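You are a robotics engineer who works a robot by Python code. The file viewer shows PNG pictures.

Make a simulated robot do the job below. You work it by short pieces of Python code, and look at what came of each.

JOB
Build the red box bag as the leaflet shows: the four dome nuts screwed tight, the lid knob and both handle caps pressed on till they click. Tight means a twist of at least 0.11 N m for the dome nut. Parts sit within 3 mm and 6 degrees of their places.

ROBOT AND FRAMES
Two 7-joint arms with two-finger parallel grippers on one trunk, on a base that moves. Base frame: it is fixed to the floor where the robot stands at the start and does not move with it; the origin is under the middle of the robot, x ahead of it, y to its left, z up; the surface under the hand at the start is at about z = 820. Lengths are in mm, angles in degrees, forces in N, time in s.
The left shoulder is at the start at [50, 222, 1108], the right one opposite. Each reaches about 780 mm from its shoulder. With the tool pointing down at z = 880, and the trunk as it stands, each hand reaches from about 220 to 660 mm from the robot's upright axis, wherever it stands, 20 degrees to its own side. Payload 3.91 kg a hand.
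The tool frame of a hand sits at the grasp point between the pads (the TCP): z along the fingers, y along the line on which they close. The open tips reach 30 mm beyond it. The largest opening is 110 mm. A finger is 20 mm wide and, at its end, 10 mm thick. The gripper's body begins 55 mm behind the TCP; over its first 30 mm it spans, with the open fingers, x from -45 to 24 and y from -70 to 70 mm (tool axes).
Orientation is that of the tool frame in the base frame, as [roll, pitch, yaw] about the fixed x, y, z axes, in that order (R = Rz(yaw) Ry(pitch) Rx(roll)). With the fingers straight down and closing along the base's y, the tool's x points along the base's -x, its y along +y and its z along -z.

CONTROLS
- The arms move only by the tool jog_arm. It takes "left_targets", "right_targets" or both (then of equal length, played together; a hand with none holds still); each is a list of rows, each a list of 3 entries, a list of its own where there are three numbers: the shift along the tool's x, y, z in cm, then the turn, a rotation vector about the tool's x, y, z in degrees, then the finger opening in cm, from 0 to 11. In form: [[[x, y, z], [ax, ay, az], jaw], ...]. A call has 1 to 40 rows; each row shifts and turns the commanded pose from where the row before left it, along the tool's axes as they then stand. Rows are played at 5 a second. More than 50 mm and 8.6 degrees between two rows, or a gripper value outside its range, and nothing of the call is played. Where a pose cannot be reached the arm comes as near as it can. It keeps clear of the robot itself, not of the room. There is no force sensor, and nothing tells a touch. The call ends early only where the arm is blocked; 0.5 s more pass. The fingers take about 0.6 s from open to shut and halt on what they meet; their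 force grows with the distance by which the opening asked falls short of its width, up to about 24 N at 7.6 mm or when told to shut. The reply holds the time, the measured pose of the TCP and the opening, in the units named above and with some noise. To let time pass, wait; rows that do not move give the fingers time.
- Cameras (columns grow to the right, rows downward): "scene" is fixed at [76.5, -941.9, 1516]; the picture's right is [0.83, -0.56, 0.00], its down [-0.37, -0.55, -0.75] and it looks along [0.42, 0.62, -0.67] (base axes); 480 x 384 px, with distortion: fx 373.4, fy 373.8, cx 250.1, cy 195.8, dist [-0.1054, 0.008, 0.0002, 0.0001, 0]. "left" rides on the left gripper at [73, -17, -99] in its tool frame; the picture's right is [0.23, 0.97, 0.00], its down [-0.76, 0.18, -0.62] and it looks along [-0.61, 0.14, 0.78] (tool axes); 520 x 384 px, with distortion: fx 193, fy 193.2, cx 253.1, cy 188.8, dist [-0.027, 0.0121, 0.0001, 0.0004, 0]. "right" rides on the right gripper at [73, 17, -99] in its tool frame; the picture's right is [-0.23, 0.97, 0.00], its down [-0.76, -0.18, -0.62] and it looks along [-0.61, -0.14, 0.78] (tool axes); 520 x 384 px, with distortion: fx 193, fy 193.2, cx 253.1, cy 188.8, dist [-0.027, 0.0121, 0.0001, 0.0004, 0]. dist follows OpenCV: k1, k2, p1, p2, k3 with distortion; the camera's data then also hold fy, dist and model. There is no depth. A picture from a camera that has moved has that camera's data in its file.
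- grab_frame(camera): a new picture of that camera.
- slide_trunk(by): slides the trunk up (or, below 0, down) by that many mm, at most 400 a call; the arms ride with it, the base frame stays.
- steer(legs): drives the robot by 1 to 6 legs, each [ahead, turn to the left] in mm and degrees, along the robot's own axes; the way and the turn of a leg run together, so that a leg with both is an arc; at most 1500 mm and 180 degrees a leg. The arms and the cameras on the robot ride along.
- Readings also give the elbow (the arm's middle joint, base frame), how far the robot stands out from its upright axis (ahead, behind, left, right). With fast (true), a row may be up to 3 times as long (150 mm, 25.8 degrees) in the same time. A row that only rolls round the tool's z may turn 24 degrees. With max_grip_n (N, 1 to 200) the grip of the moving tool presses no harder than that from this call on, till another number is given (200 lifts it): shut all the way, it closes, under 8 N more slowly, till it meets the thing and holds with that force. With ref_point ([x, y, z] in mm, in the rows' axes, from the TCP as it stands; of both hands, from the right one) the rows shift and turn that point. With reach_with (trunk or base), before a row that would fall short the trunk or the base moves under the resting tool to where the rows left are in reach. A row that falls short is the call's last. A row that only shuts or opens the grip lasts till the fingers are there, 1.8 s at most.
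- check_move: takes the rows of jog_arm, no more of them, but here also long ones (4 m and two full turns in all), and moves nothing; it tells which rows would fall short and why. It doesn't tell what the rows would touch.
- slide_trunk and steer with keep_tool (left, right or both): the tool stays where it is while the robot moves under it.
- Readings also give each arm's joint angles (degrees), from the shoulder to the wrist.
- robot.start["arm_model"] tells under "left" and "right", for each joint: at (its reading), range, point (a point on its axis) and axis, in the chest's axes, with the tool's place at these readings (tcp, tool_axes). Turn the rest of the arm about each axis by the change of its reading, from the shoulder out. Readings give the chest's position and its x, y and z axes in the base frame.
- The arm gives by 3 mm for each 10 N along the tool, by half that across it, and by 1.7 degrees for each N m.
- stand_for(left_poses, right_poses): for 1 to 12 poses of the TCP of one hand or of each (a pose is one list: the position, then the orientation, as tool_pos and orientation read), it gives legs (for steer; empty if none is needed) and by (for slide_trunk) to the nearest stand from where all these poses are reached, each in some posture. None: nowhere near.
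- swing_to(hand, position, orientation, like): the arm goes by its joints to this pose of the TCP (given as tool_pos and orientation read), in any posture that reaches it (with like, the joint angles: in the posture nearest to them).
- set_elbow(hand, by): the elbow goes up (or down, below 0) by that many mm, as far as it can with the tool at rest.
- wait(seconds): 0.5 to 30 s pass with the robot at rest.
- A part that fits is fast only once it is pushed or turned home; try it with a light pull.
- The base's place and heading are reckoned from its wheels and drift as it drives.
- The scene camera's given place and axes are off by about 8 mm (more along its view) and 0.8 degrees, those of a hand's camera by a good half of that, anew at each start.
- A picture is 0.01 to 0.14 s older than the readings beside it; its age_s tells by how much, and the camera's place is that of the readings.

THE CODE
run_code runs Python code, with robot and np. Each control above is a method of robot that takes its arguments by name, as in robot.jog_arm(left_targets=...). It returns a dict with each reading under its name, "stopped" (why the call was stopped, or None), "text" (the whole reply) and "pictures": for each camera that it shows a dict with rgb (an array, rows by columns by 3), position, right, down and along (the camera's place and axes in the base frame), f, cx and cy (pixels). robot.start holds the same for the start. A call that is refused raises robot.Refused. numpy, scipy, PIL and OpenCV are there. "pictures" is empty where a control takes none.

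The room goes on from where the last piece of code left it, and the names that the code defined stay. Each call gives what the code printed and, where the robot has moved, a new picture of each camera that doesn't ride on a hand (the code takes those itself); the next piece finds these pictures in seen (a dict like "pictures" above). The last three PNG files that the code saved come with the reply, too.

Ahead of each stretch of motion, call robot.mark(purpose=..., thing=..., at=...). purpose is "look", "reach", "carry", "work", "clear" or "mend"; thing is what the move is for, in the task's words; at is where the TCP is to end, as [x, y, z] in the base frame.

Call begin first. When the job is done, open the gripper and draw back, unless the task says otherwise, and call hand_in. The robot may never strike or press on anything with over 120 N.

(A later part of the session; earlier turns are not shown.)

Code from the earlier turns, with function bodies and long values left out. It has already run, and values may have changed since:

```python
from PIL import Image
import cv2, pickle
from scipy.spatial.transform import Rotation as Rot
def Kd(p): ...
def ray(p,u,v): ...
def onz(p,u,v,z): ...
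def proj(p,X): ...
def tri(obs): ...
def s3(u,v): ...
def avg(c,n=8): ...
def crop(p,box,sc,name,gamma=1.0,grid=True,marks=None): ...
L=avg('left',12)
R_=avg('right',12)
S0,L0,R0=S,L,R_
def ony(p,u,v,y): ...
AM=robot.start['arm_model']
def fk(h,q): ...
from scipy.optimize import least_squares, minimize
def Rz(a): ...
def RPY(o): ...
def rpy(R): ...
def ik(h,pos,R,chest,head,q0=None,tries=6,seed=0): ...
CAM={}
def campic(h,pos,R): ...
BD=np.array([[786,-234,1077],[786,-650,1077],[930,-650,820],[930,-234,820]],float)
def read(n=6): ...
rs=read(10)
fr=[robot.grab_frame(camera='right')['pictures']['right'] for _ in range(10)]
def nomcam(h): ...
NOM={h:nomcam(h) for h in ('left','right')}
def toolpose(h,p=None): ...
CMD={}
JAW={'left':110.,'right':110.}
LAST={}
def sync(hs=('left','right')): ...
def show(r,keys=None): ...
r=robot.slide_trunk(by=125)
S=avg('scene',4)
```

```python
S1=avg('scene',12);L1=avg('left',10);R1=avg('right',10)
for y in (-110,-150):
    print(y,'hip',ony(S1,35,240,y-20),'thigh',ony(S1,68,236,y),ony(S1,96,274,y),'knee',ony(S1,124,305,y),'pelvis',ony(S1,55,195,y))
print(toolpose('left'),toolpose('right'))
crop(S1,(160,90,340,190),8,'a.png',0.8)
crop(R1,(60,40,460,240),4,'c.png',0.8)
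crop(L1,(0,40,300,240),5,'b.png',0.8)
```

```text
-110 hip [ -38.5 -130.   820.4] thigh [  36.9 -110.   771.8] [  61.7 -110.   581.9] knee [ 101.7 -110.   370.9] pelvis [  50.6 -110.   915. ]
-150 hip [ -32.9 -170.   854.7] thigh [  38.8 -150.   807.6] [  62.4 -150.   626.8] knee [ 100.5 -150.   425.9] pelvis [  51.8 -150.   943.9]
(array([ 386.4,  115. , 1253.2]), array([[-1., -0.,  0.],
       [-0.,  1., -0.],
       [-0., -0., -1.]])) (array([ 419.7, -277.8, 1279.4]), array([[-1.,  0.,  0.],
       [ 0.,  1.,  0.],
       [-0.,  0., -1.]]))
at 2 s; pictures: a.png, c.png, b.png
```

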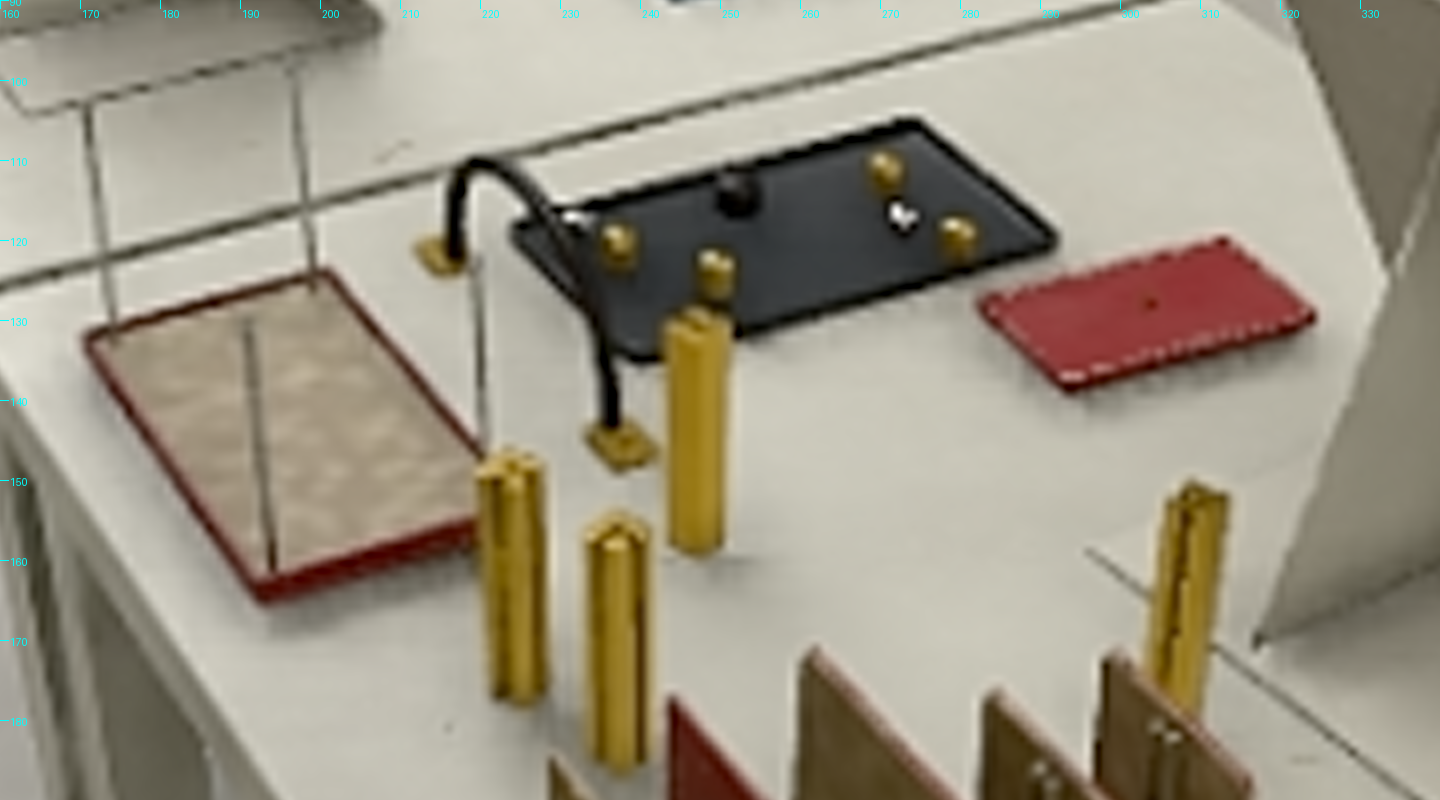

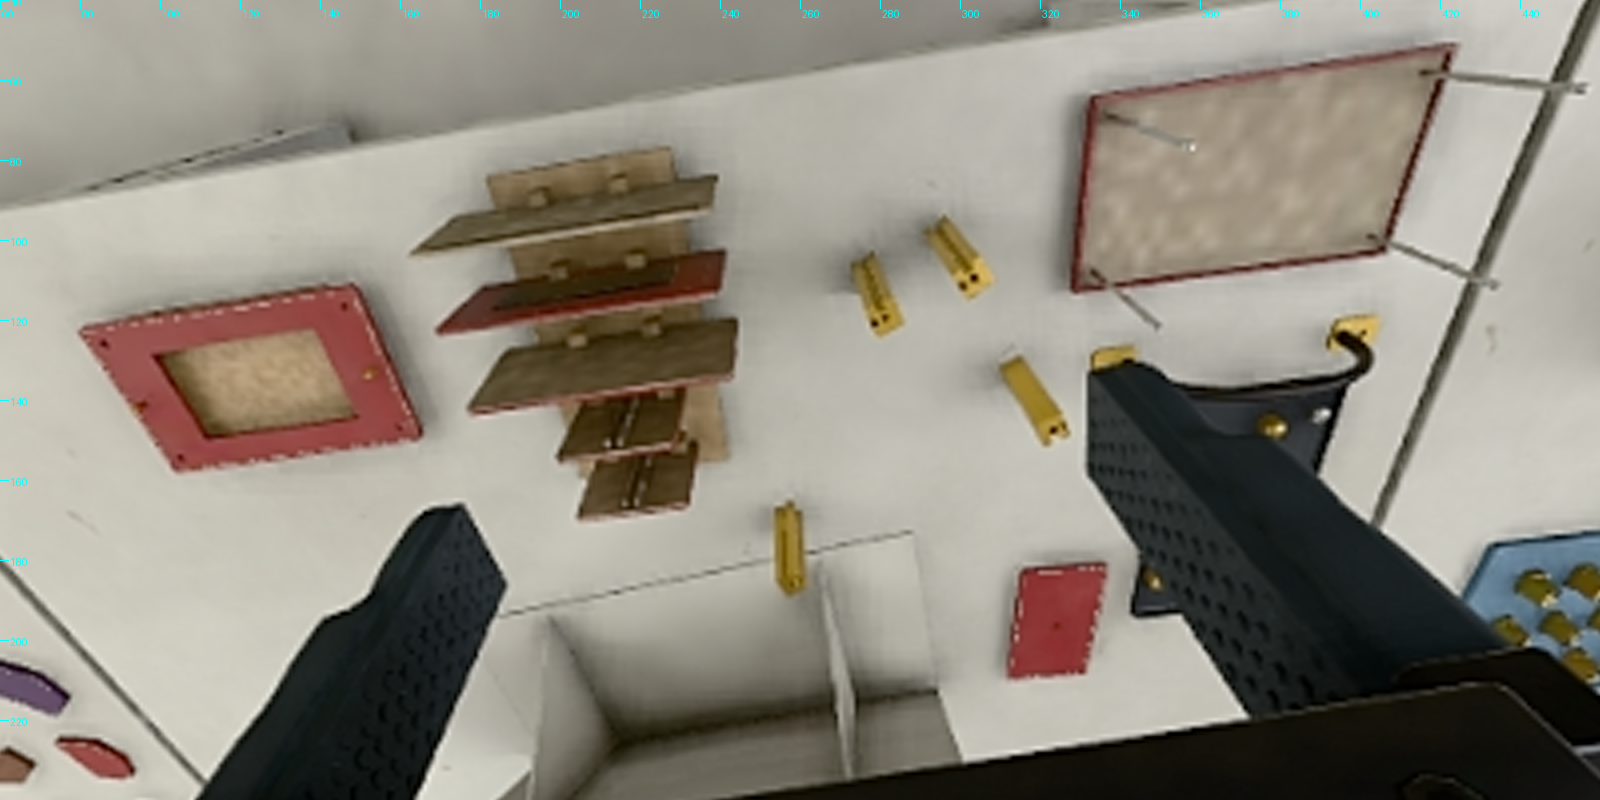

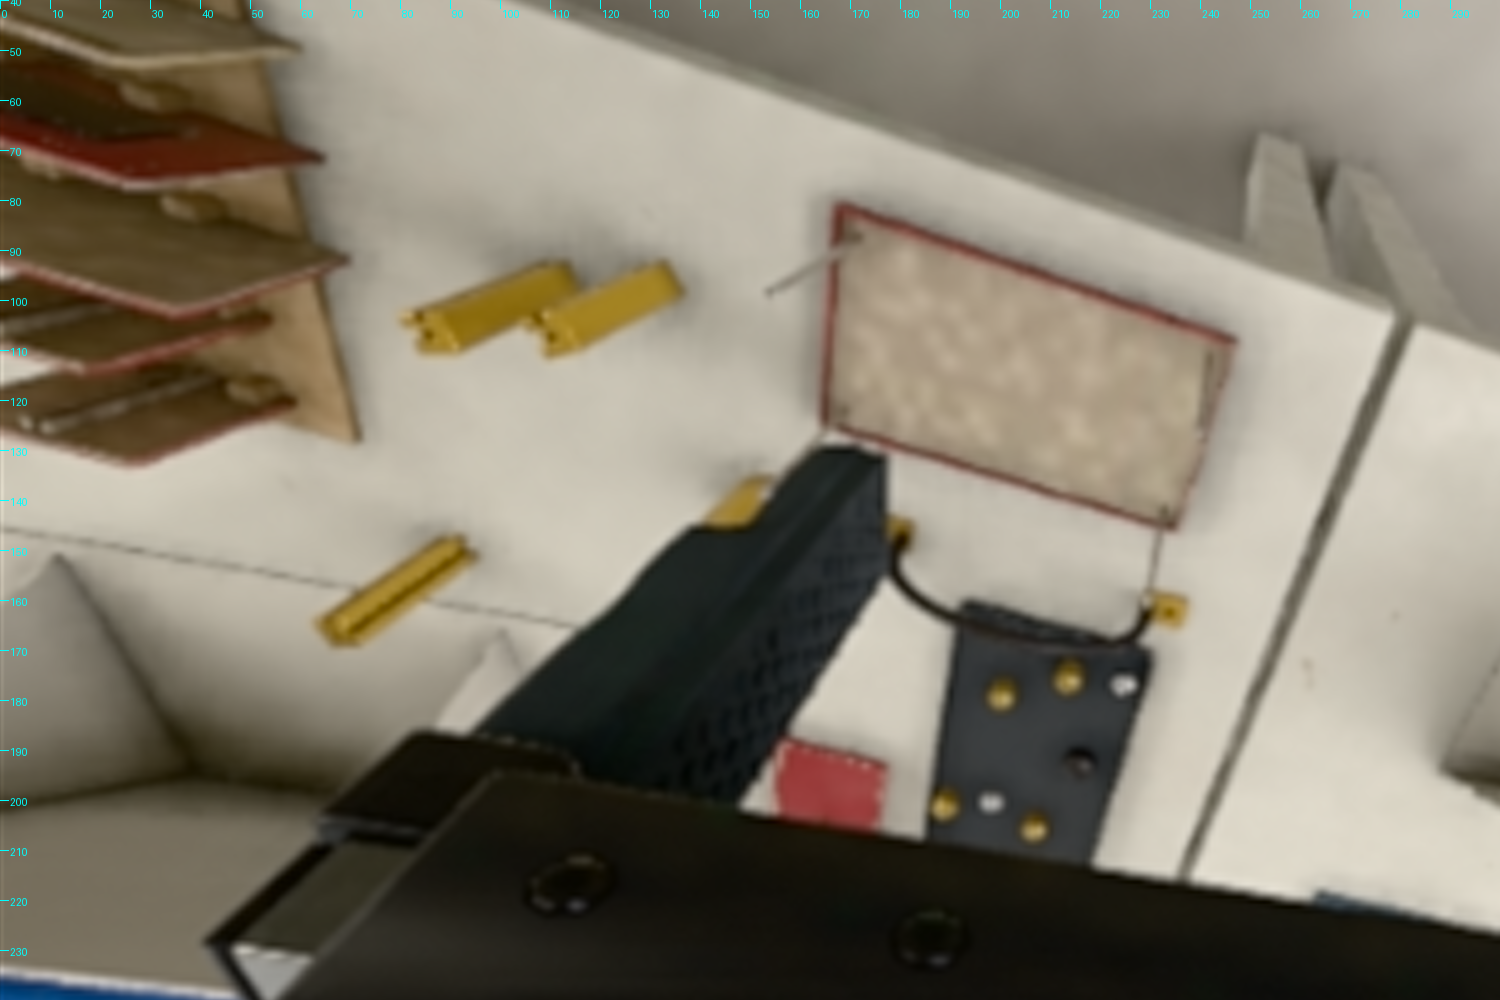

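```python
def legs_end(legs,p=(0,0,0)):
    x,y,h=p
    for a,t in legs:
        c=a if abs(t)<1e-6 else a*np.sin(np.radians(t/2))/np.radians(t/2)
        x+=c*np.cos(np.radians(h+t/2));y+=c*np.sin(np.radians(h+t/2));h+=t
    return x,y,h
legs=[[0,-55],[155,0],[174,80]]
print(legs_end(legs,(1.7,1.5,0.2)))
r=robot.steer(legs=legs);show(r);print(r['text'][-400:])
L2=avg('left',10);R2=avg('right',10)
crop(L2,(0,0,520,280),3,'a.png',0.8);crop(R2,(0,0,520,280),3,'b.png',0.8)
```

```text
(np.float64(245.93813398711444), np.float64(-166.08145972083065), 25.200000000000003)
clock 13.1
left_tool_pos [569.9, 22.2, 1253.2]
left_orientation [-180.0, 0.0, -167.3]
left_gripper_width 109.8
left_joint angles [106.7, 30.9, -69.9, 98.7, -69.6, 115.2, -105.0]
right_tool_pos [684.7, -352.4, 1279.7]
right_orientation [180.0, 0.0, -167.4]
right_gripper_width 110.1
right_joint angles [122.6, 51.4, -89.4, 90.1, -68.2, 115.3, -136.1]
robot x, y, heading [215.8, -177.6, 12.8]
chest position [216.4, -173.9, 1231.3]
stands out [466.0, 293.0, 427.0, 505.0]
stopped stopped in leg 3: the robot was blocked (the scanner: something stands in the base's way); the commanded pose is now the measured one
27.0, -557.1, 1341.9]
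trunk travel left (down, up): [-473.0, 9.0]
robot x, y, heading: [215.8, -177.6, 12.8]
stands out: [466.0, 293.0, 427.0, 505.0]
chest position: [216.4, -173.9, 1231.3]
chest axes: [[0.9758, 0.2189, 0.0], [-0.2189, 0.9758, 0.0], [0.0, 0.0, 1.0]]
stopped in leg 3: the robot was blocked (the scanner: something stands in the base's way); the commanded pose is now the measured one
at 13 s; pictures: scene, a.png, b.png
```

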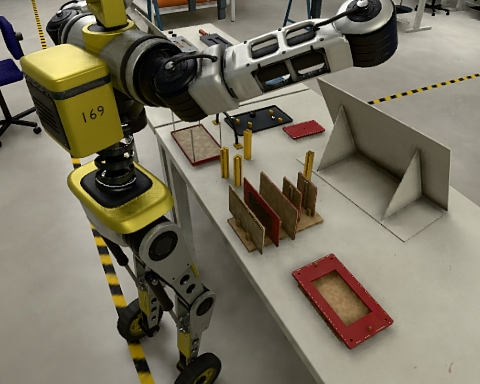

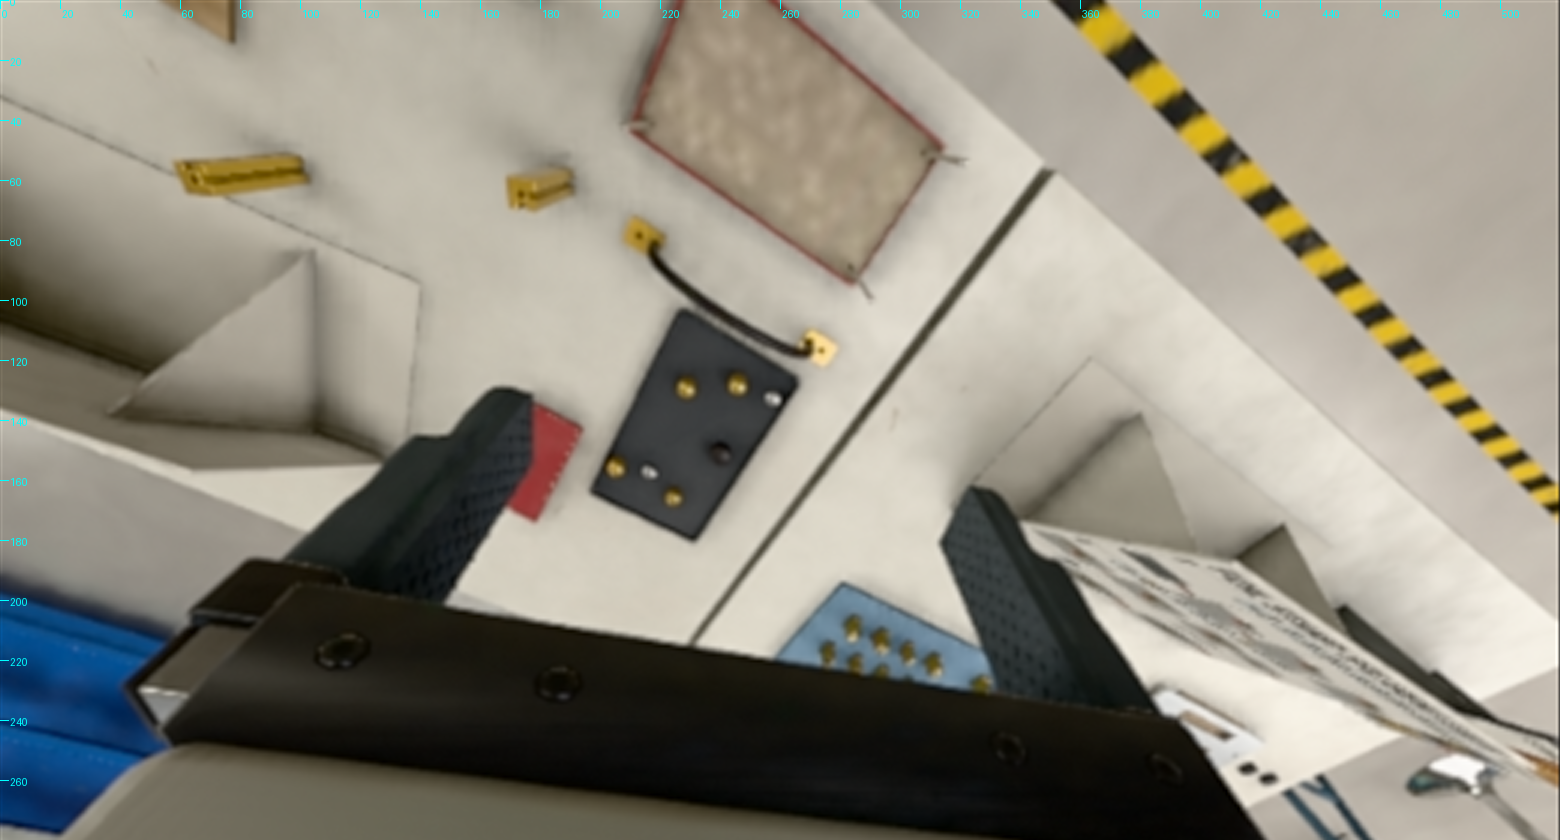

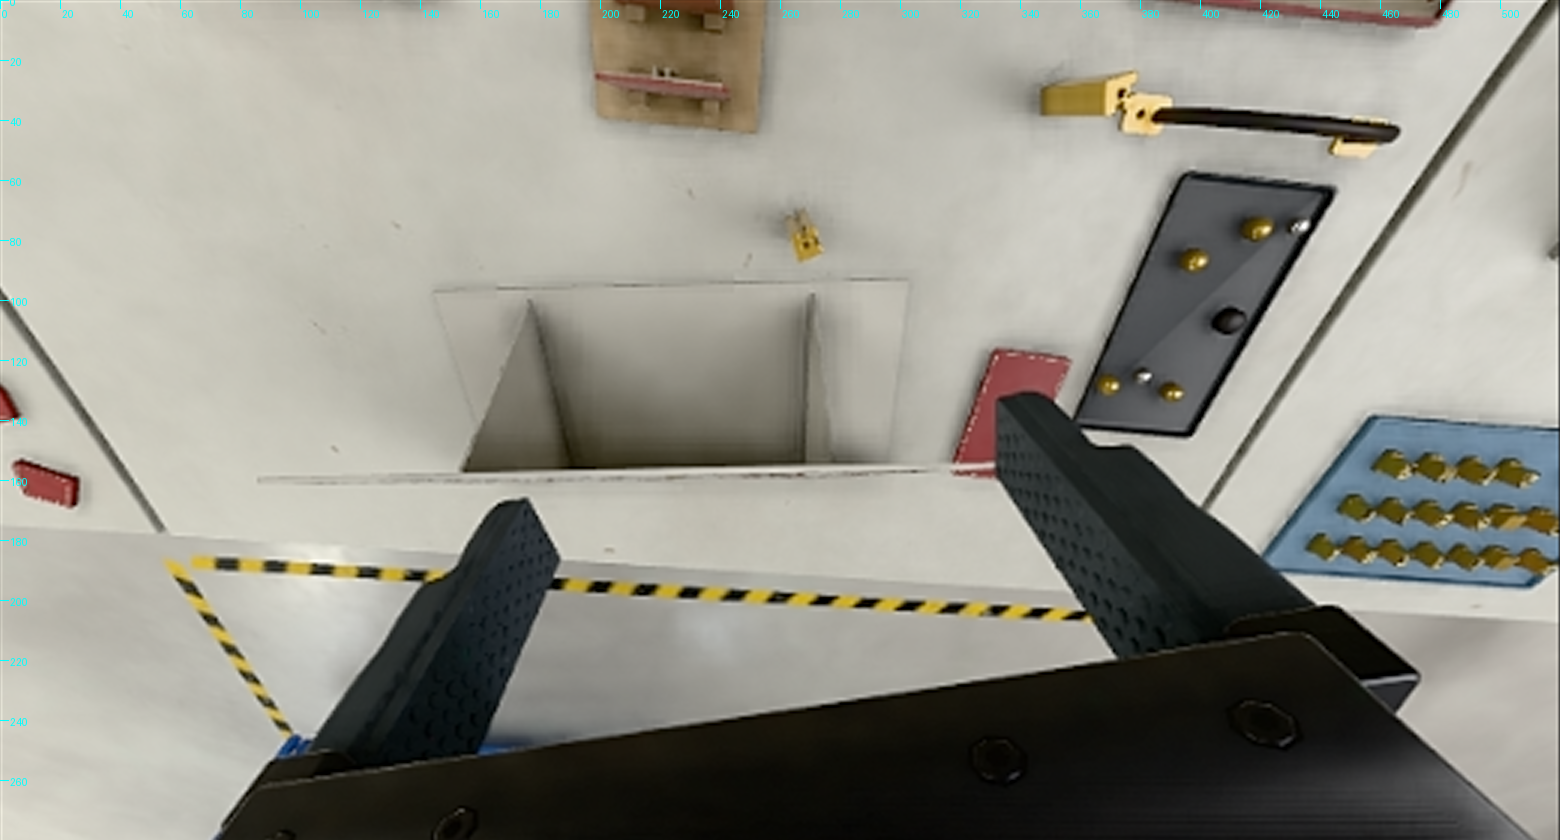

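```python
print(tri([(S1,*s3(1350,450)),(R2,86,160)]))
print(tri([(S1,*s3(950,233)),(L2,63,156)]))
print(onz(R2,145,97,820),onz(R2,302,93,820),onz(L2,139,94,820),onz(R1,288,173,820),onz(L2,128,153,820))
maskR=np.zeros((384,520),np.uint8)
for poly in [[(175,165),(187,186),(160,252),(103,252),(128,205),(160,170)],[(332,132),(348,130),(376,148),(445,202),(375,222),(332,158)],[(0,384),(40,320),(86,254),(435,208),(470,215),(520,280),(520,384)]]:
    cv2.fillPoly(maskR,[np.array(poly,np.int32)],1)
bodyR=np.zeros((384,520),np.uint8);cv2.fillPoly(bodyR,[np.array([(0,384),(0,270),(86,254),(435,208),(520,205),(520,384)],np.int32)],1)
BD=np.array([[780,-234,1080],[784,-650,1080],[930,-650,820],[928,-234,820]],float)
def bp(a,b): return (BD[0]*(1-a)+BD[1]*a)*(1-b)+(BD[3]*(1-a)+BD[2]*a)*b
nB=np.cross(BD[1]-BD[0],BD[3]-BD[0]);nB/=np.linalg.norm(nB);nB*=np.sign(nB[0])
G=np.array([bp(a,b) for a in np.linspace(.03,.97,6) for b in np.linspace(.03,.97,5)])
e1=(BD[1]-BD[0])/np.linalg.norm(BD[1]-BD[0]);e2=(BD[3]-BD[0])/np.linalg.norm(BD[3]-BD[0])
def wfk(h,q,chest,head):
    p,R,pts=fk(h,q);C=Rz(head);return C@p+chest,C@R,pts@C.T+chest
def score(q,chest,head,verbose=False):
    pos,R,pts=wfk('right',q,chest,head);p=campic('right',pos,R)
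    if (p['position']-BD[0])@nB<20 or ((G-p['position'])@p['along']).min()<30: return 100-(p['position']-BD[0])@nB*.01
    u=proj(p,G);a=proj(p,G+e1)-u;b=proj(p,G+e2)-u
    sv=np.linalg.svd(np.stack([a,b],1),compute_uv=False)[:,1]
    lim=254-(u[:,0]-86)*46/349
    pen=(np.clip(u[:,1]-lim+3,0,None)**2+np.clip(5-u[:,1],0,None)**2+np.clip(np.abs(u[:,0]-260)-255,0,None)**2).sum()*1e-3
    tips=[pos+R@np.array([0,y,30]) for y in (-60,60)]
    pen+=sum(max(0,45-(t-BD[0])@nB)**2 for t in tips)*1e-2
    if verbose: print(pos,rpy(R),q,'cam',p['position'],'mm/px',1/sv.max(),1/np.median(sv),1/sv.min(),pen)
    return -np.log(sv).mean()+pen
rg=np.array(AM['right']['range'])+np.array([3,-3]);rg[3,0]=22
for ch,hd in [(np.array([216.4,-173.9,1231.3]),12.7),(np.array([216.4,-173.9,1231.3]),30)]:
    q0=ik('right',[870,-420,1130],RPY([180,0,0]),ch,hd)[1]
    s=minimize(score,np.clip(q0,rg[:,0],rg[:,1]),args=(ch,hd),bounds=rg,method='L-BFGS-B',options=dict(maxiter=80,eps=1e-2));score(s.x,ch,hd,True)
```

```text
(array([ 779.3, -652.7, 1080.1]), [0.6084672423917955, 0.6084672423918948])
(array([ 778. , -228.5, 1075.3]), [3.6257704139161566, 3.6257704139159688])
[ 734.8 -644.4  820. ] [ 730.9 -221.1  820. ] [ 730.2 -224.4  820. ] [ 741.2 -228.   820. ] [ 923.8 -237.9  820. ]
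[ 864.3 -448.1 1086. ] [175.5   9.6   9.6] [  89.3   27.2  -63.7   22.  -120.   108.    -5.9] cam [ 953.3 -442.4 1172.4] mm/px 0.9990737522327982 1.358526724235734 1.8519603300408798 0.0016852255775447378
[ 885.  -489.  1084.1] [175.1  17.1  12.8] [  91.5   55.3  -80.5   27.5 -107.7  111.4  -13.6] cam [ 983.6 -475.4 1158.3] mm/px 0.9949436617231864 1.232337775875318 1.586607457969875 0.0091577743601883
at 13 s; pictures: none, as the robot has not moved
```

```python
from scipy.ndimage import gaussian_filter1d
def D(yaw,pitch=0,roll=0): return RPY([180+roll,pitch,yaw])
def dense(start,wps,step,astep,rnd):
    Ps=[np.array(start[0],float)];Q=[Rot.from_matrix(start[1]).as_quat()];J=[start[2]]
    p0,R0_,j0=start
    for w in wps:
        p1=np.array(w[0],float);R1_=w[1] if len(w)>1 and w[1] is not None else R0_;j1=w[2] if len(w)>2 and w[2] is not None else j0
        st=w[3] if len(w)>3 else step
        rv=Rot.from_matrix(R0_.T@R1_).as_rotvec()
        c=max(np.linalg.norm(p1-p0)/st,np.degrees(np.linalg.norm(rv))/astep,abs(j1-j0)/30,.05)
        n=int(np.ceil(c*20))
        for t in np.arange(1,n+1)/n:
            Ps.append(p0+(p1-p0)*t);q=Rot.from_matrix(R0_@Rot.from_rotvec(rv*t).as_matrix()).as_quat()
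            Q.append(q*np.sign(q@Q[-1]));J.append(j0+(j1-j0)*t)
        p0,R0_,j0=p1,R1_,j1
    A=np.c_[np.array(Ps),np.array(Q),np.array(J)]
    if rnd>0:
        pad=int(rnd*20*2)+1
        A=np.r_[np.repeat(A[:1],pad,0),A,np.repeat(A[-1:],pad,0)]
        B=gaussian_filter1d(A,rnd*20,axis=0,mode='nearest',truncate=2.0);B[-1]=A[-1];A=B[pad//2:]
    return A
def torows(start,A,n):
    rows=[];p,R,_=start
    for t in np.arange(1,n+1)/n*(len(A)-1):
        i=min(int(t),len(A)-2);a=A[i]+(A[i+1]-A[i])*(t-i)
        Rn=Rot.from_quat(a[3:7]).as_matrix()
        rows.append([(R.T@(a[:3]-p)/10).tolist(),np.degrees(Rot.from_matrix(R.T@Rn).as_rotvec()).tolist(),float(np.clip(a[7]/10,0,11))])
        p,R=a[:3],Rn
    return rows,(p.copy(),R,float(A[-1,7]))
def plan(left=None,right=None,step=40,astep=8.2,rnd=0.5):
    As={h:dense((*CMD[h],JAW[h]),w,step,astep,rnd) for h,w in (('left',left),('right',right)) if w}
    n=max(int(np.ceil((len(A)-1)/20)) for A in As.values())
    out={};end={}
    for h,A in As.items(): out[h+'_targets'],end[h]=torows((*CMD[h],JAW[h]),A,n)
    return out,end,n
def brief(r,hs):
    LAST.update(r)
    for h in hs:
        p,R=toolpose(h)
        print(h,'at',p,'rpy',rpy(R),'err',p-CMD[h][0],'aerr',np.degrees(Rot.from_matrix(R@CMD[h][1].T).as_rotvec()).round(2).tolist(),'w',r[h+'_gripper_width'],'q',r[h+'_joint angles'])
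    print('t',r['clock'],'chest',r['chest position'],'stopped:',r['stopped'])
def go(left=None,right=None,step=40,astep=8.2,rnd=0.5,check=False,quiet=False,**kw):
    out,end,n=plan(left,right,step,astep,rnd)
    if check:
        print(n,'rows;',robot.check_move(**{k:v[:40] for k,v in out.items()})['text']);return
    k=int(np.ceil(n/40));m=int(np.ceil(n/k))
    for i in range(0,n,m):
        r=robot.jog_arm(**{a:v[i:i+m] for a,v in out.items()},**kw)
        if r['stopped']: break
    for h,e in end.items(): CMD[h]=e[:2];JAW[h]=e[2]
    LAST.update(r)
    if not quiet or r['stopped']: brief(r,end)
    if r['stopped']:
        print(r['text'][-500:]);sync(tuple(end))
    return r
sync()
W=[([790,-405,1235],D(100)),([848,-438,1160],D(30,5,-2)),([860,-446,1092],D(9.6,9.6,-4.5))]
go(right=W,check=True)
```

```text
24 rows; every row is in reach
at 13 s; pictures: scene
```

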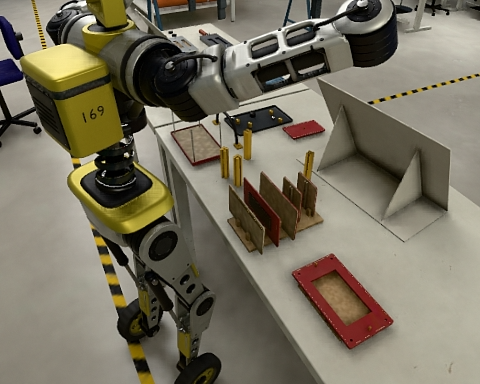

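```python
def rectify(p,sc=3.5,name=None,box=(0,1,0,1),gamma=1.0):
    Wd=np.linalg.norm(BD[1]-BD[0]);Hd=np.linalg.norm(BD[3]-BD[0])
    a=np.linspace(box[0]-.03,box[1]+.03,int(Wd*sc*(box[1]-box[0])));b=np.linspace(box[2]-.03,box[3]+.03,int(Hd*sc*(box[3]-box[2])))
    A,B=np.meshgrid(1-a,b)
    X=bp(A.reshape(-1,1),B.reshape(-1,1));u=proj(p,X).astype(np.float32)
    im=cv2.remap(np.asarray(p['rgb'],np.float32),u[:,0].reshape(A.shape),u[:,1].reshape(A.shape),cv2.INTER_LANCZOS4)
    if name: Image.fromarray((np.clip(im/255,0,1)**gamma*255).astype(np.uint8)).save(name)
    return im
def proj(p,X):
    X=np.atleast_2d(np.array(X,float))-np.array(p['position'])
    c=X@np.array([p['right'],p['down'],p['along']]).T
    x,y=c[:,0]/c[:,2],c[:,1]/c[:,2];k1,k2,p1,p2,k3=p['dist'];r2=x*x+y*y;f=1+k1*r2+k2*r2*r2
    return np.c_[p['f']*(x*f+2*p1*x*y+p2*(r2+2*x*x))+p['cx'],p['fy']*(y*f+p1*(r2+2*y*y)+2*p2*x*y)+p['cy']]
robot.mark(purpose='look',thing='leaflet',at=[860,-446,1092])
r=go(right=W[:2]);R3=avg('right',16)
if not r['stopped']:
    go(right=W[2:]);R4=avg('right',24)
    crop(R4,(0,0,520,280),3,'a.png');rectify(R4,name='b.png');rectify(R3,name='c.png')
```

```text
right at [ 848.7 -439.8 1159.1] rpy [178.    4.8  29.9] err [ 0.7 -1.8 -0.9] aerr [0.08, -0.15, -0.11] w 110.1 q [113.9, 36.0, -120.6, 43.1, -68.6, 97.8, -14.9]
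t 17.7 chest [215.2, -174.3, 1231.1] stopped: None
right at [ 861.6 -448.  1090.7] rpy [175.5   9.7   9.7] err [ 1.6 -2.  -1.3] aerr [0.01, 0.06, 0.14] w 110.1 q [101.9, 28.4, -121.6, 25.9, -67.2, 98.0, -3.4]
t 19.0 chest [215.1, -174.3, 1231.1] stopped: None
at 19 s; pictures: scene, a.png, b.png, c.png
```

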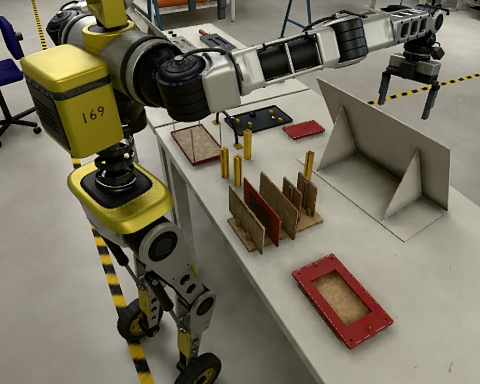

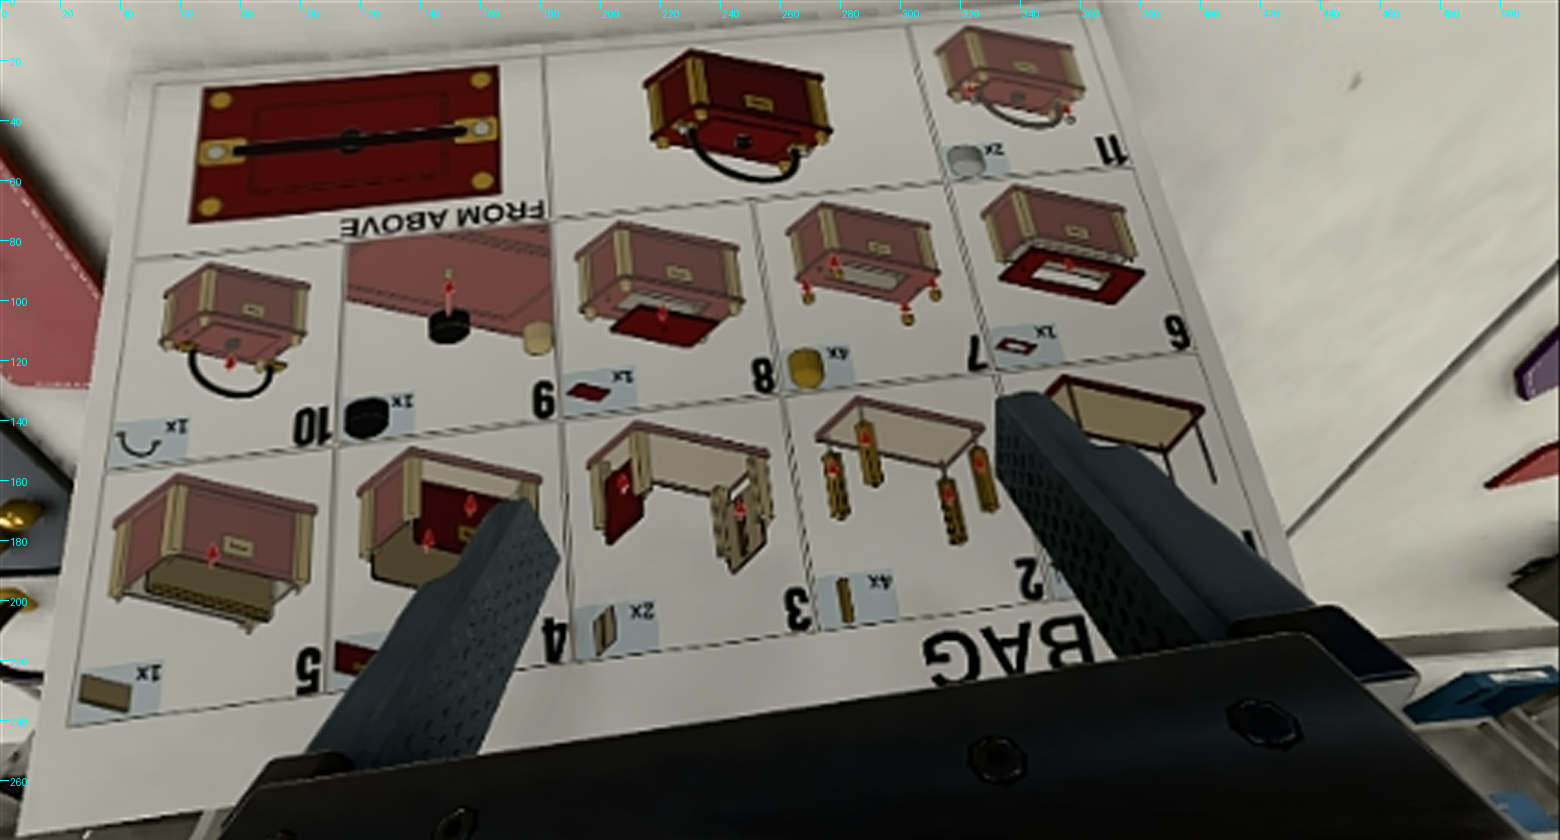

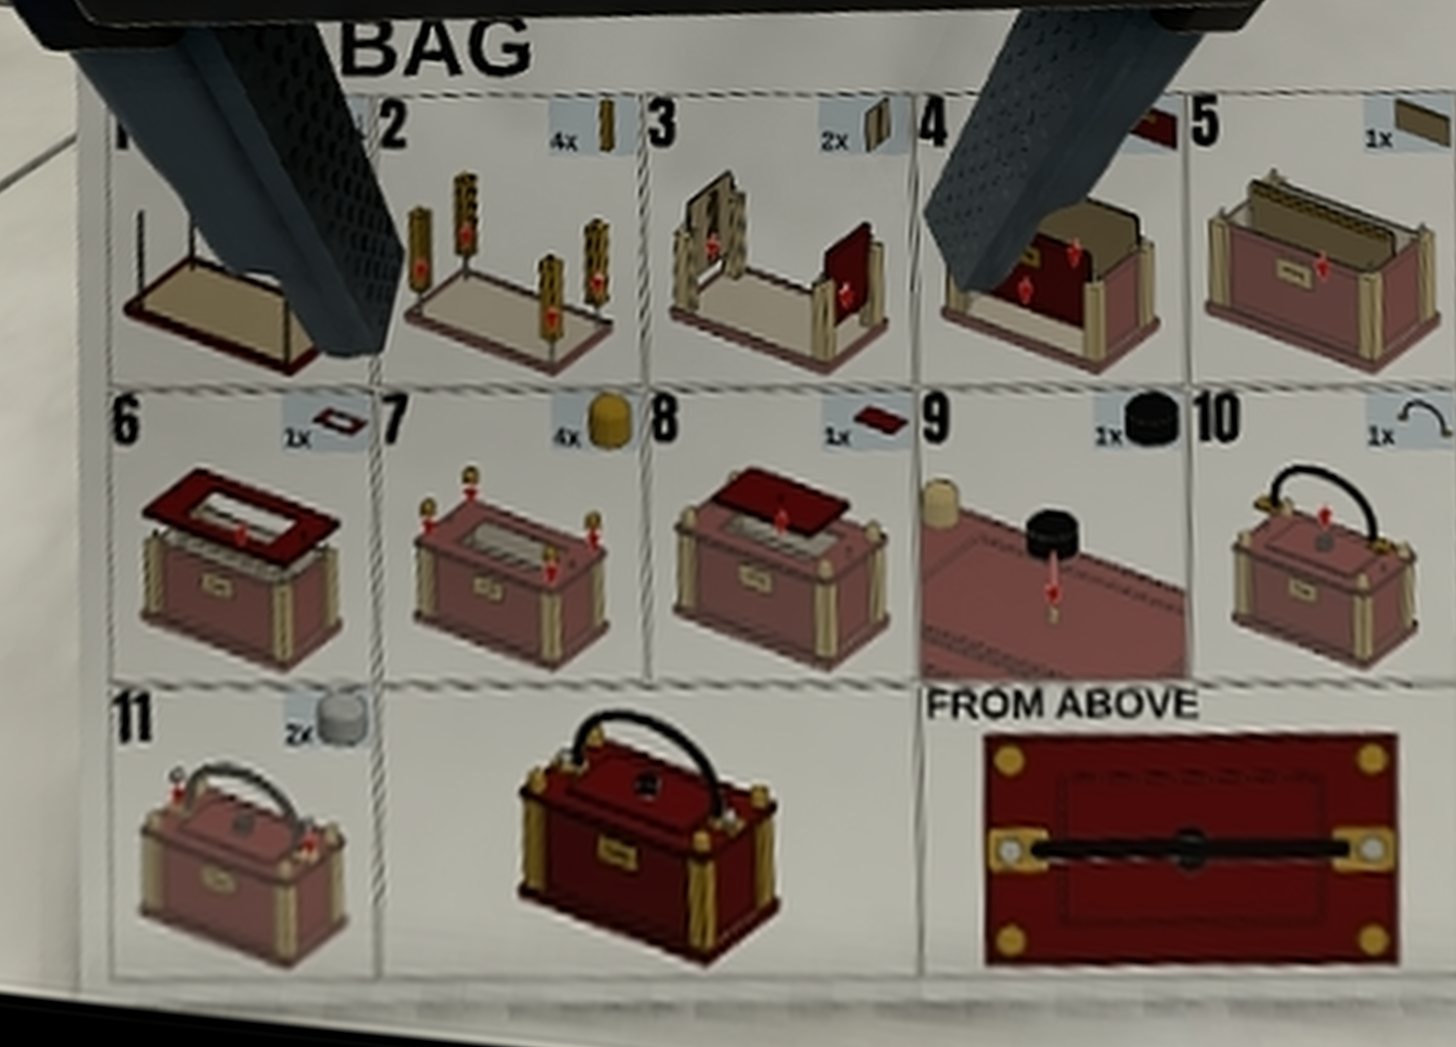

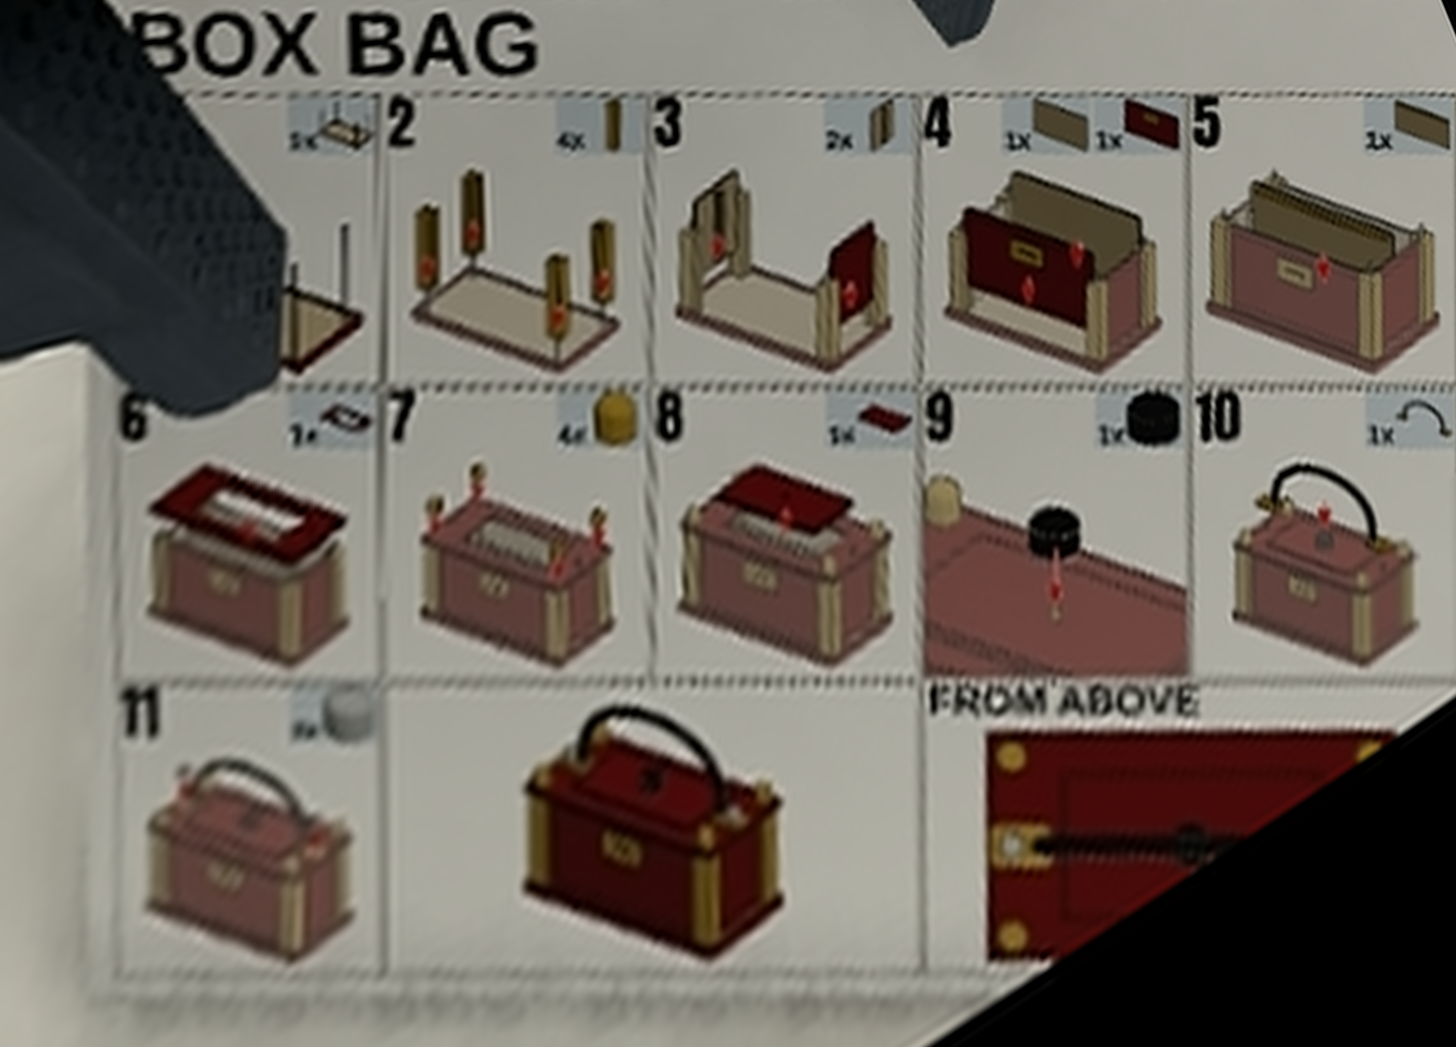

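```python
rectify(R4,7,'a.png',(0.22,0.62,0.08,0.36),0.7)
rectify(R4,7,'b.png',(0.62,1.03,0.08,0.36),0.7)
rectify(R4,6,'c.png',(0.42,1.03,0.38,0.95),0.55)
```

```text
at 19 s; pictures: a.png, b.png, c.png
```

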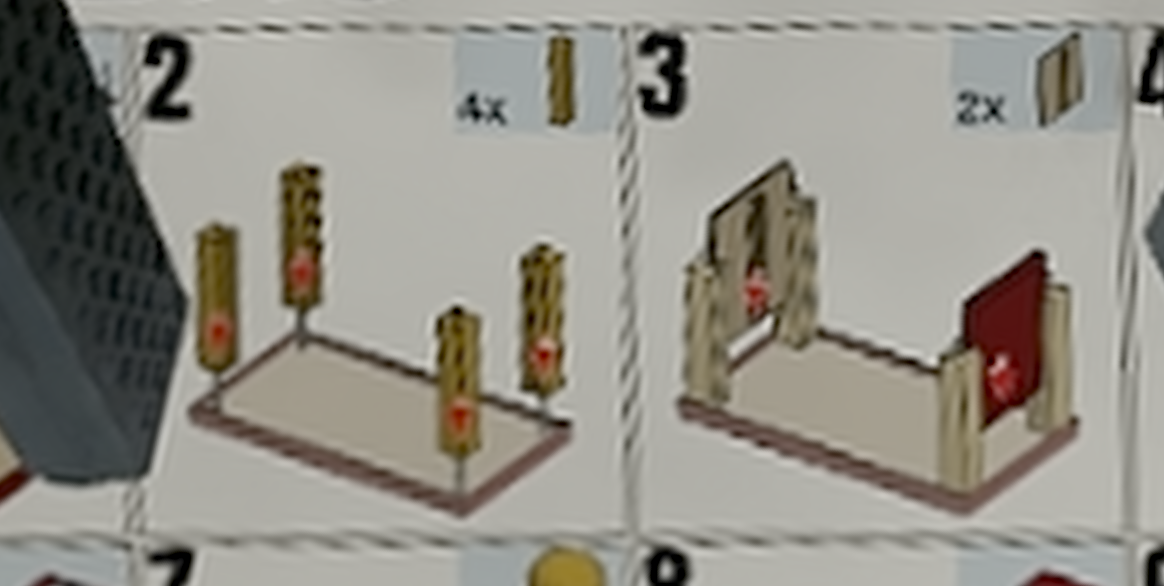

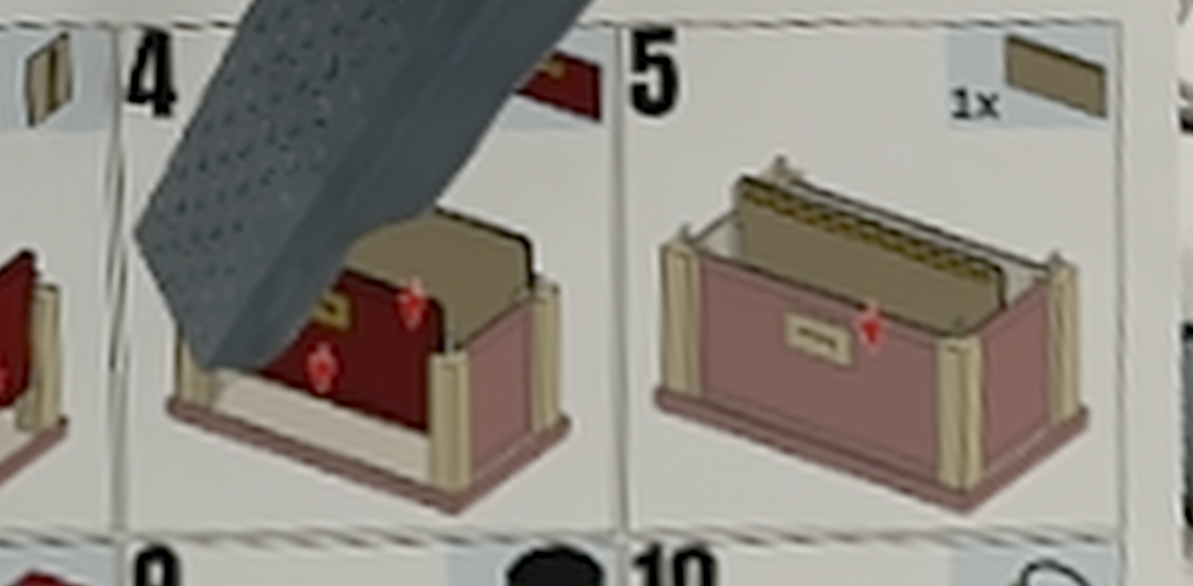

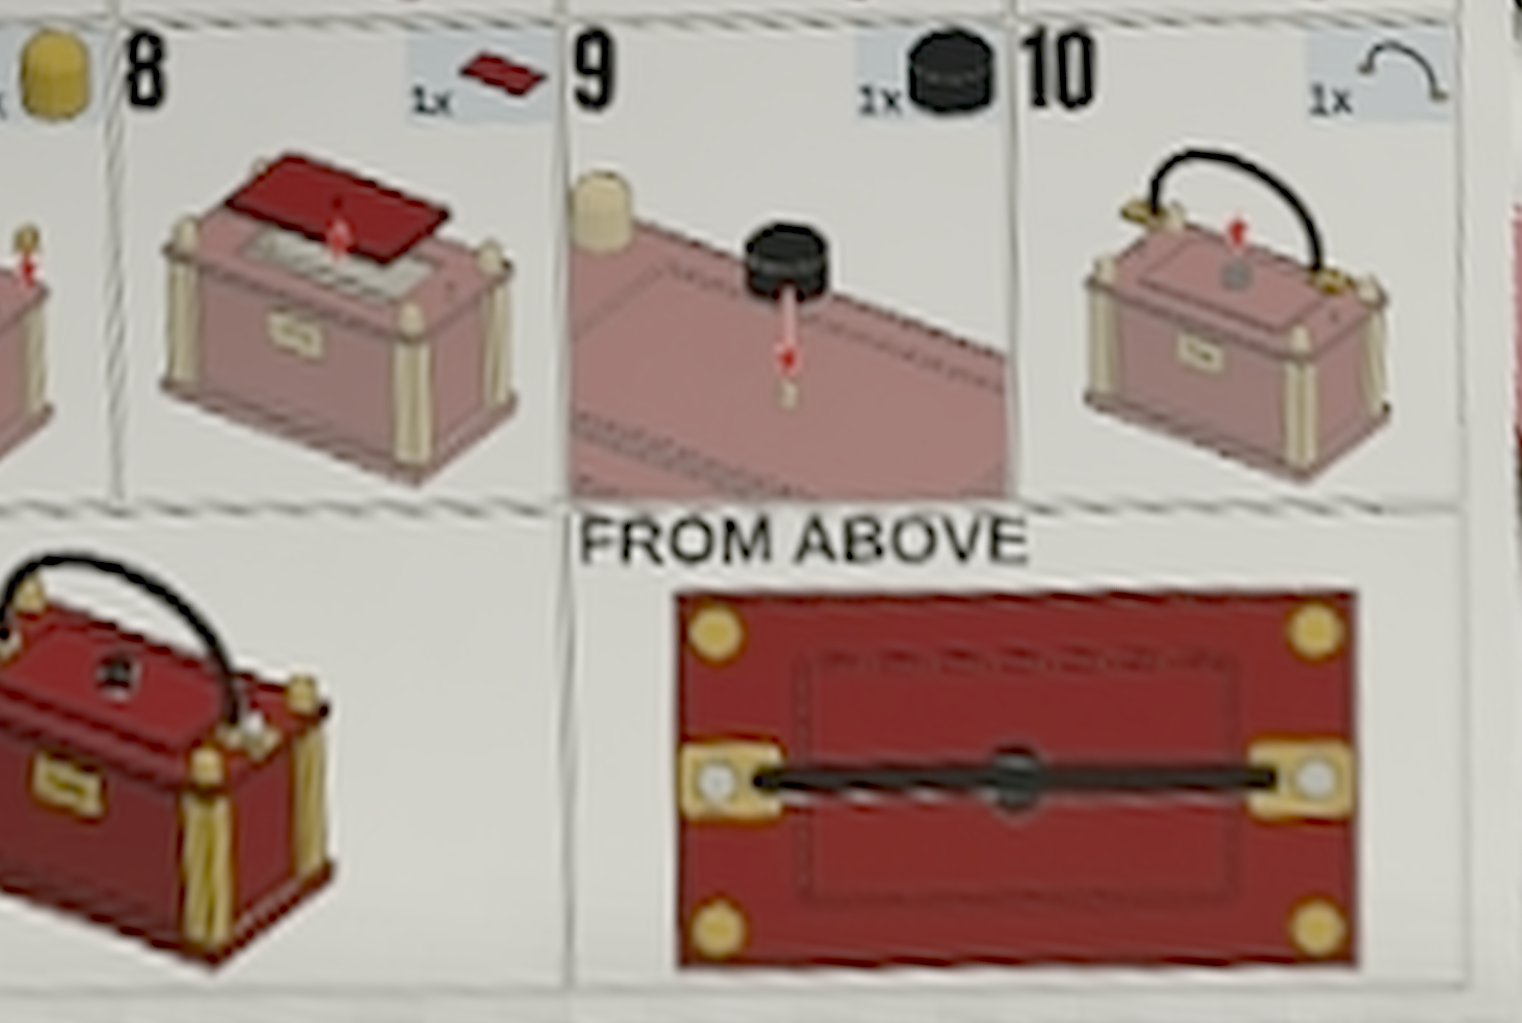

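```python
np.set_printoptions(precision=2,suppress=True,linewidth=160)
import time
print(R4['position'],R4['along'].tolist(),LAST['right_tool_pos'],LAST['right_orientation'])
for i in range(3):
    p=robot.grab_frame(camera='right')['pictures']['right'];print(p['position'],p['along'].tolist(),p['age_s']);time.sleep(.5)
print(toolpose('right')[0],toolpose('left')[0],LAST['left_tool_pos'],toolpose('left',L2)[0])
r=robot.check_move(right_targets=[[[0,0,0],[0,0,0],11]]);print(r.keys())
for h in ('left','right'):
    print(wfk(h,LAST[h+'_joint angles'],np.array(LAST['chest position']),12.65)[0])
print(LAST['chest axes'])
```

```text
[ 950.6 -442.1 1177.1] [-0.734, -0.04459999999999998, -0.6776] [859.8, -449.3, 1092.4] [175.5, 9.6, 9.6]
[ 950.6 -442.1 1177.1] [-0.734, -0.0446, -0.6776] 0.034
[ 950.6 -442.1 1177.1] [-0.734, -0.0446, -0.6776] 0.034
[ 950.6 -442.1 1177.1] [-0.734, -0.0446, -0.6776] 0.034
[ 861.58 -448.04 1090.73] [ 566.81   22.34 1253.63] [569.9, 22.3, 1253.2] [ 566.8    22.23 1253.62]
dict_keys(['stopped', 'text', 'every row is in reach', 'pictures'])
[ 567.48   23.01 1254.44]
[ 859.45 -448.27 1092.01]
[[0.9758, 0.2188, 0.0], [-0.2188, 0.9758, -0.0001], [0.0, 0.0001, 1.0]]
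at 19 s; pictures: scene
```

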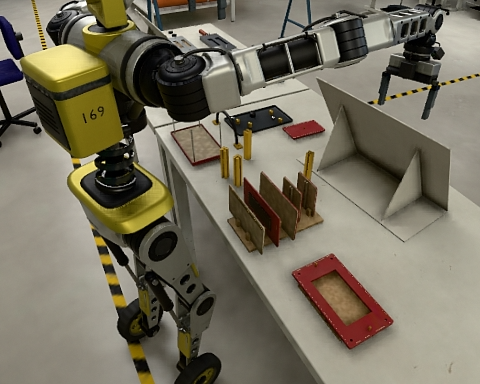

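```python
def topview(p,c,z,half,sc,gamma=0.8,grid=10,yaw=0,halfy=None):
    # x up, y left
    hy=halfy or half
    n=int(2*half*sc);m=int(2*hy*sc)
    a=(half-(np.arange(n)+.5)/sc);b=(hy-(np.arange(m)+.5)/sc)
    B,A=np.meshgrid(b,a);cs,sn=np.cos(np.radians(yaw)),np.sin(np.radians(yaw))
    X=np.c_[c[0]+A.ravel()*cs-B.ravel()*sn,c[1]+A.ravel()*sn+B.ravel()*cs,np.full(A.size,z)]
    u=proj(p,X).astype(np.float32)
    im=cv2.remap(np.asarray(p['rgb'],np.float32),u[:,0].reshape(A.shape),u[:,1].reshape(A.shape),cv2.INTER_CUBIC)
    im=np.ascontiguousarray((np.clip(im/255,0,1)**gamma*255).astype(np.uint8))
    if grid:
        for k in np.arange(-(half//grid)*grid,half+.1,grid):
            for l in np.arange(-(hy//grid)*grid,hy+.1,grid):
                cv2.circle(im,(int((hy-l)*sc),int((half-k)*sc)),2 if (k or l) else 4,(0,255,255) if (k or l) else (255,0,255),-1)
    return im
def sheet(ims,name,cols=None):
    ims=[np.asarray(i) for i in ims];cols=cols or len(ims)
    H=max(i.shape[0] for i in ims)+4;Wd=max(i.shape[1] for i in ims)+4;rows=-(-len(ims)//cols)
    o=np.zeros((H*rows,Wd*cols,3),np.uint8)
    for k,i in enumerate(ims): o[k//cols*H:k//cols*H+i.shape[0],k%cols*Wd:k%cols*Wd+i.shape[1]]=i
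    Image.fromarray(o).save(name)
print('A',tri([(R0,318.3,130),(R1,303,109),(L1,110,105.5),(S1,224,148.5)]))
print('B',tri([(R0,289.5,142),(R1,281.5,119.5),(L1,85.5,105.5),(S1,237.3,156.5)]))
print('C',tri([(R1,324,147),(R2,374,31),(L2,173.5,64.5),(S1,247,130.5)]))
print('D',tri([(R0,259,216.5),(R1,258,185),(R2,269,82),(L2,65,59),(S1,309.5,152.5)]))
print('rods',tri([(R0,394.5,89.8),(R1,357,76.5),(L1,153.5,98.5),(S1,191,129.5)]),tri([(R0,489,133),(R1,433.5,111),(S1,196.5,98.5),(L2,290,99)]))
ims=[]
for c,ps in [((497,-185),(R0,R1,L0)),((506,-238),(R0,R1,L0)),((602,-146),(R1,R2,L2)),((700,-295),(R0,R2,L2))]:
    for p in ps: ims.append(topview(p,c,920,25,7))
sheet([ims[i*3+j] for j in range(3) for i in range(4)],'a.png',4)
```

```text
A (array([ 501.47, -177.92,  916.75]), [3.2215681324750283, 1.5336563824827298, 3.5777815315517927, 1.9131678533795253])
B (array([ 513.54, -230.5 ,  915.99]), [2.305611023192263, 2.4174006817052156, 3.4705710800911054, 1.4171488813088924])
C (array([ 607.03, -131.17,  918.36]), [4.330185058380015, 6.44631568688843, 3.352793262579745, 5.918137202188507])
D (array([ 690.23, -323.72,  917.5 ]), [5.818389055711757, 4.646300657511033, 6.761172651266441, 6.264645803509583, 4.6351419520477775])
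rods (array([454.1 , -72.72, 942.8 ]), [3.5948872262593623, 1.2893979633215182, 1.4224942090289239, 2.418106048162669]) (array([560.79,  98.3 , 941.34]), [3.4940376502953496, 3.2062176175301698, 4.82093405982971, 4.3848541896045194])
at 19 s; pictures: a.png
```

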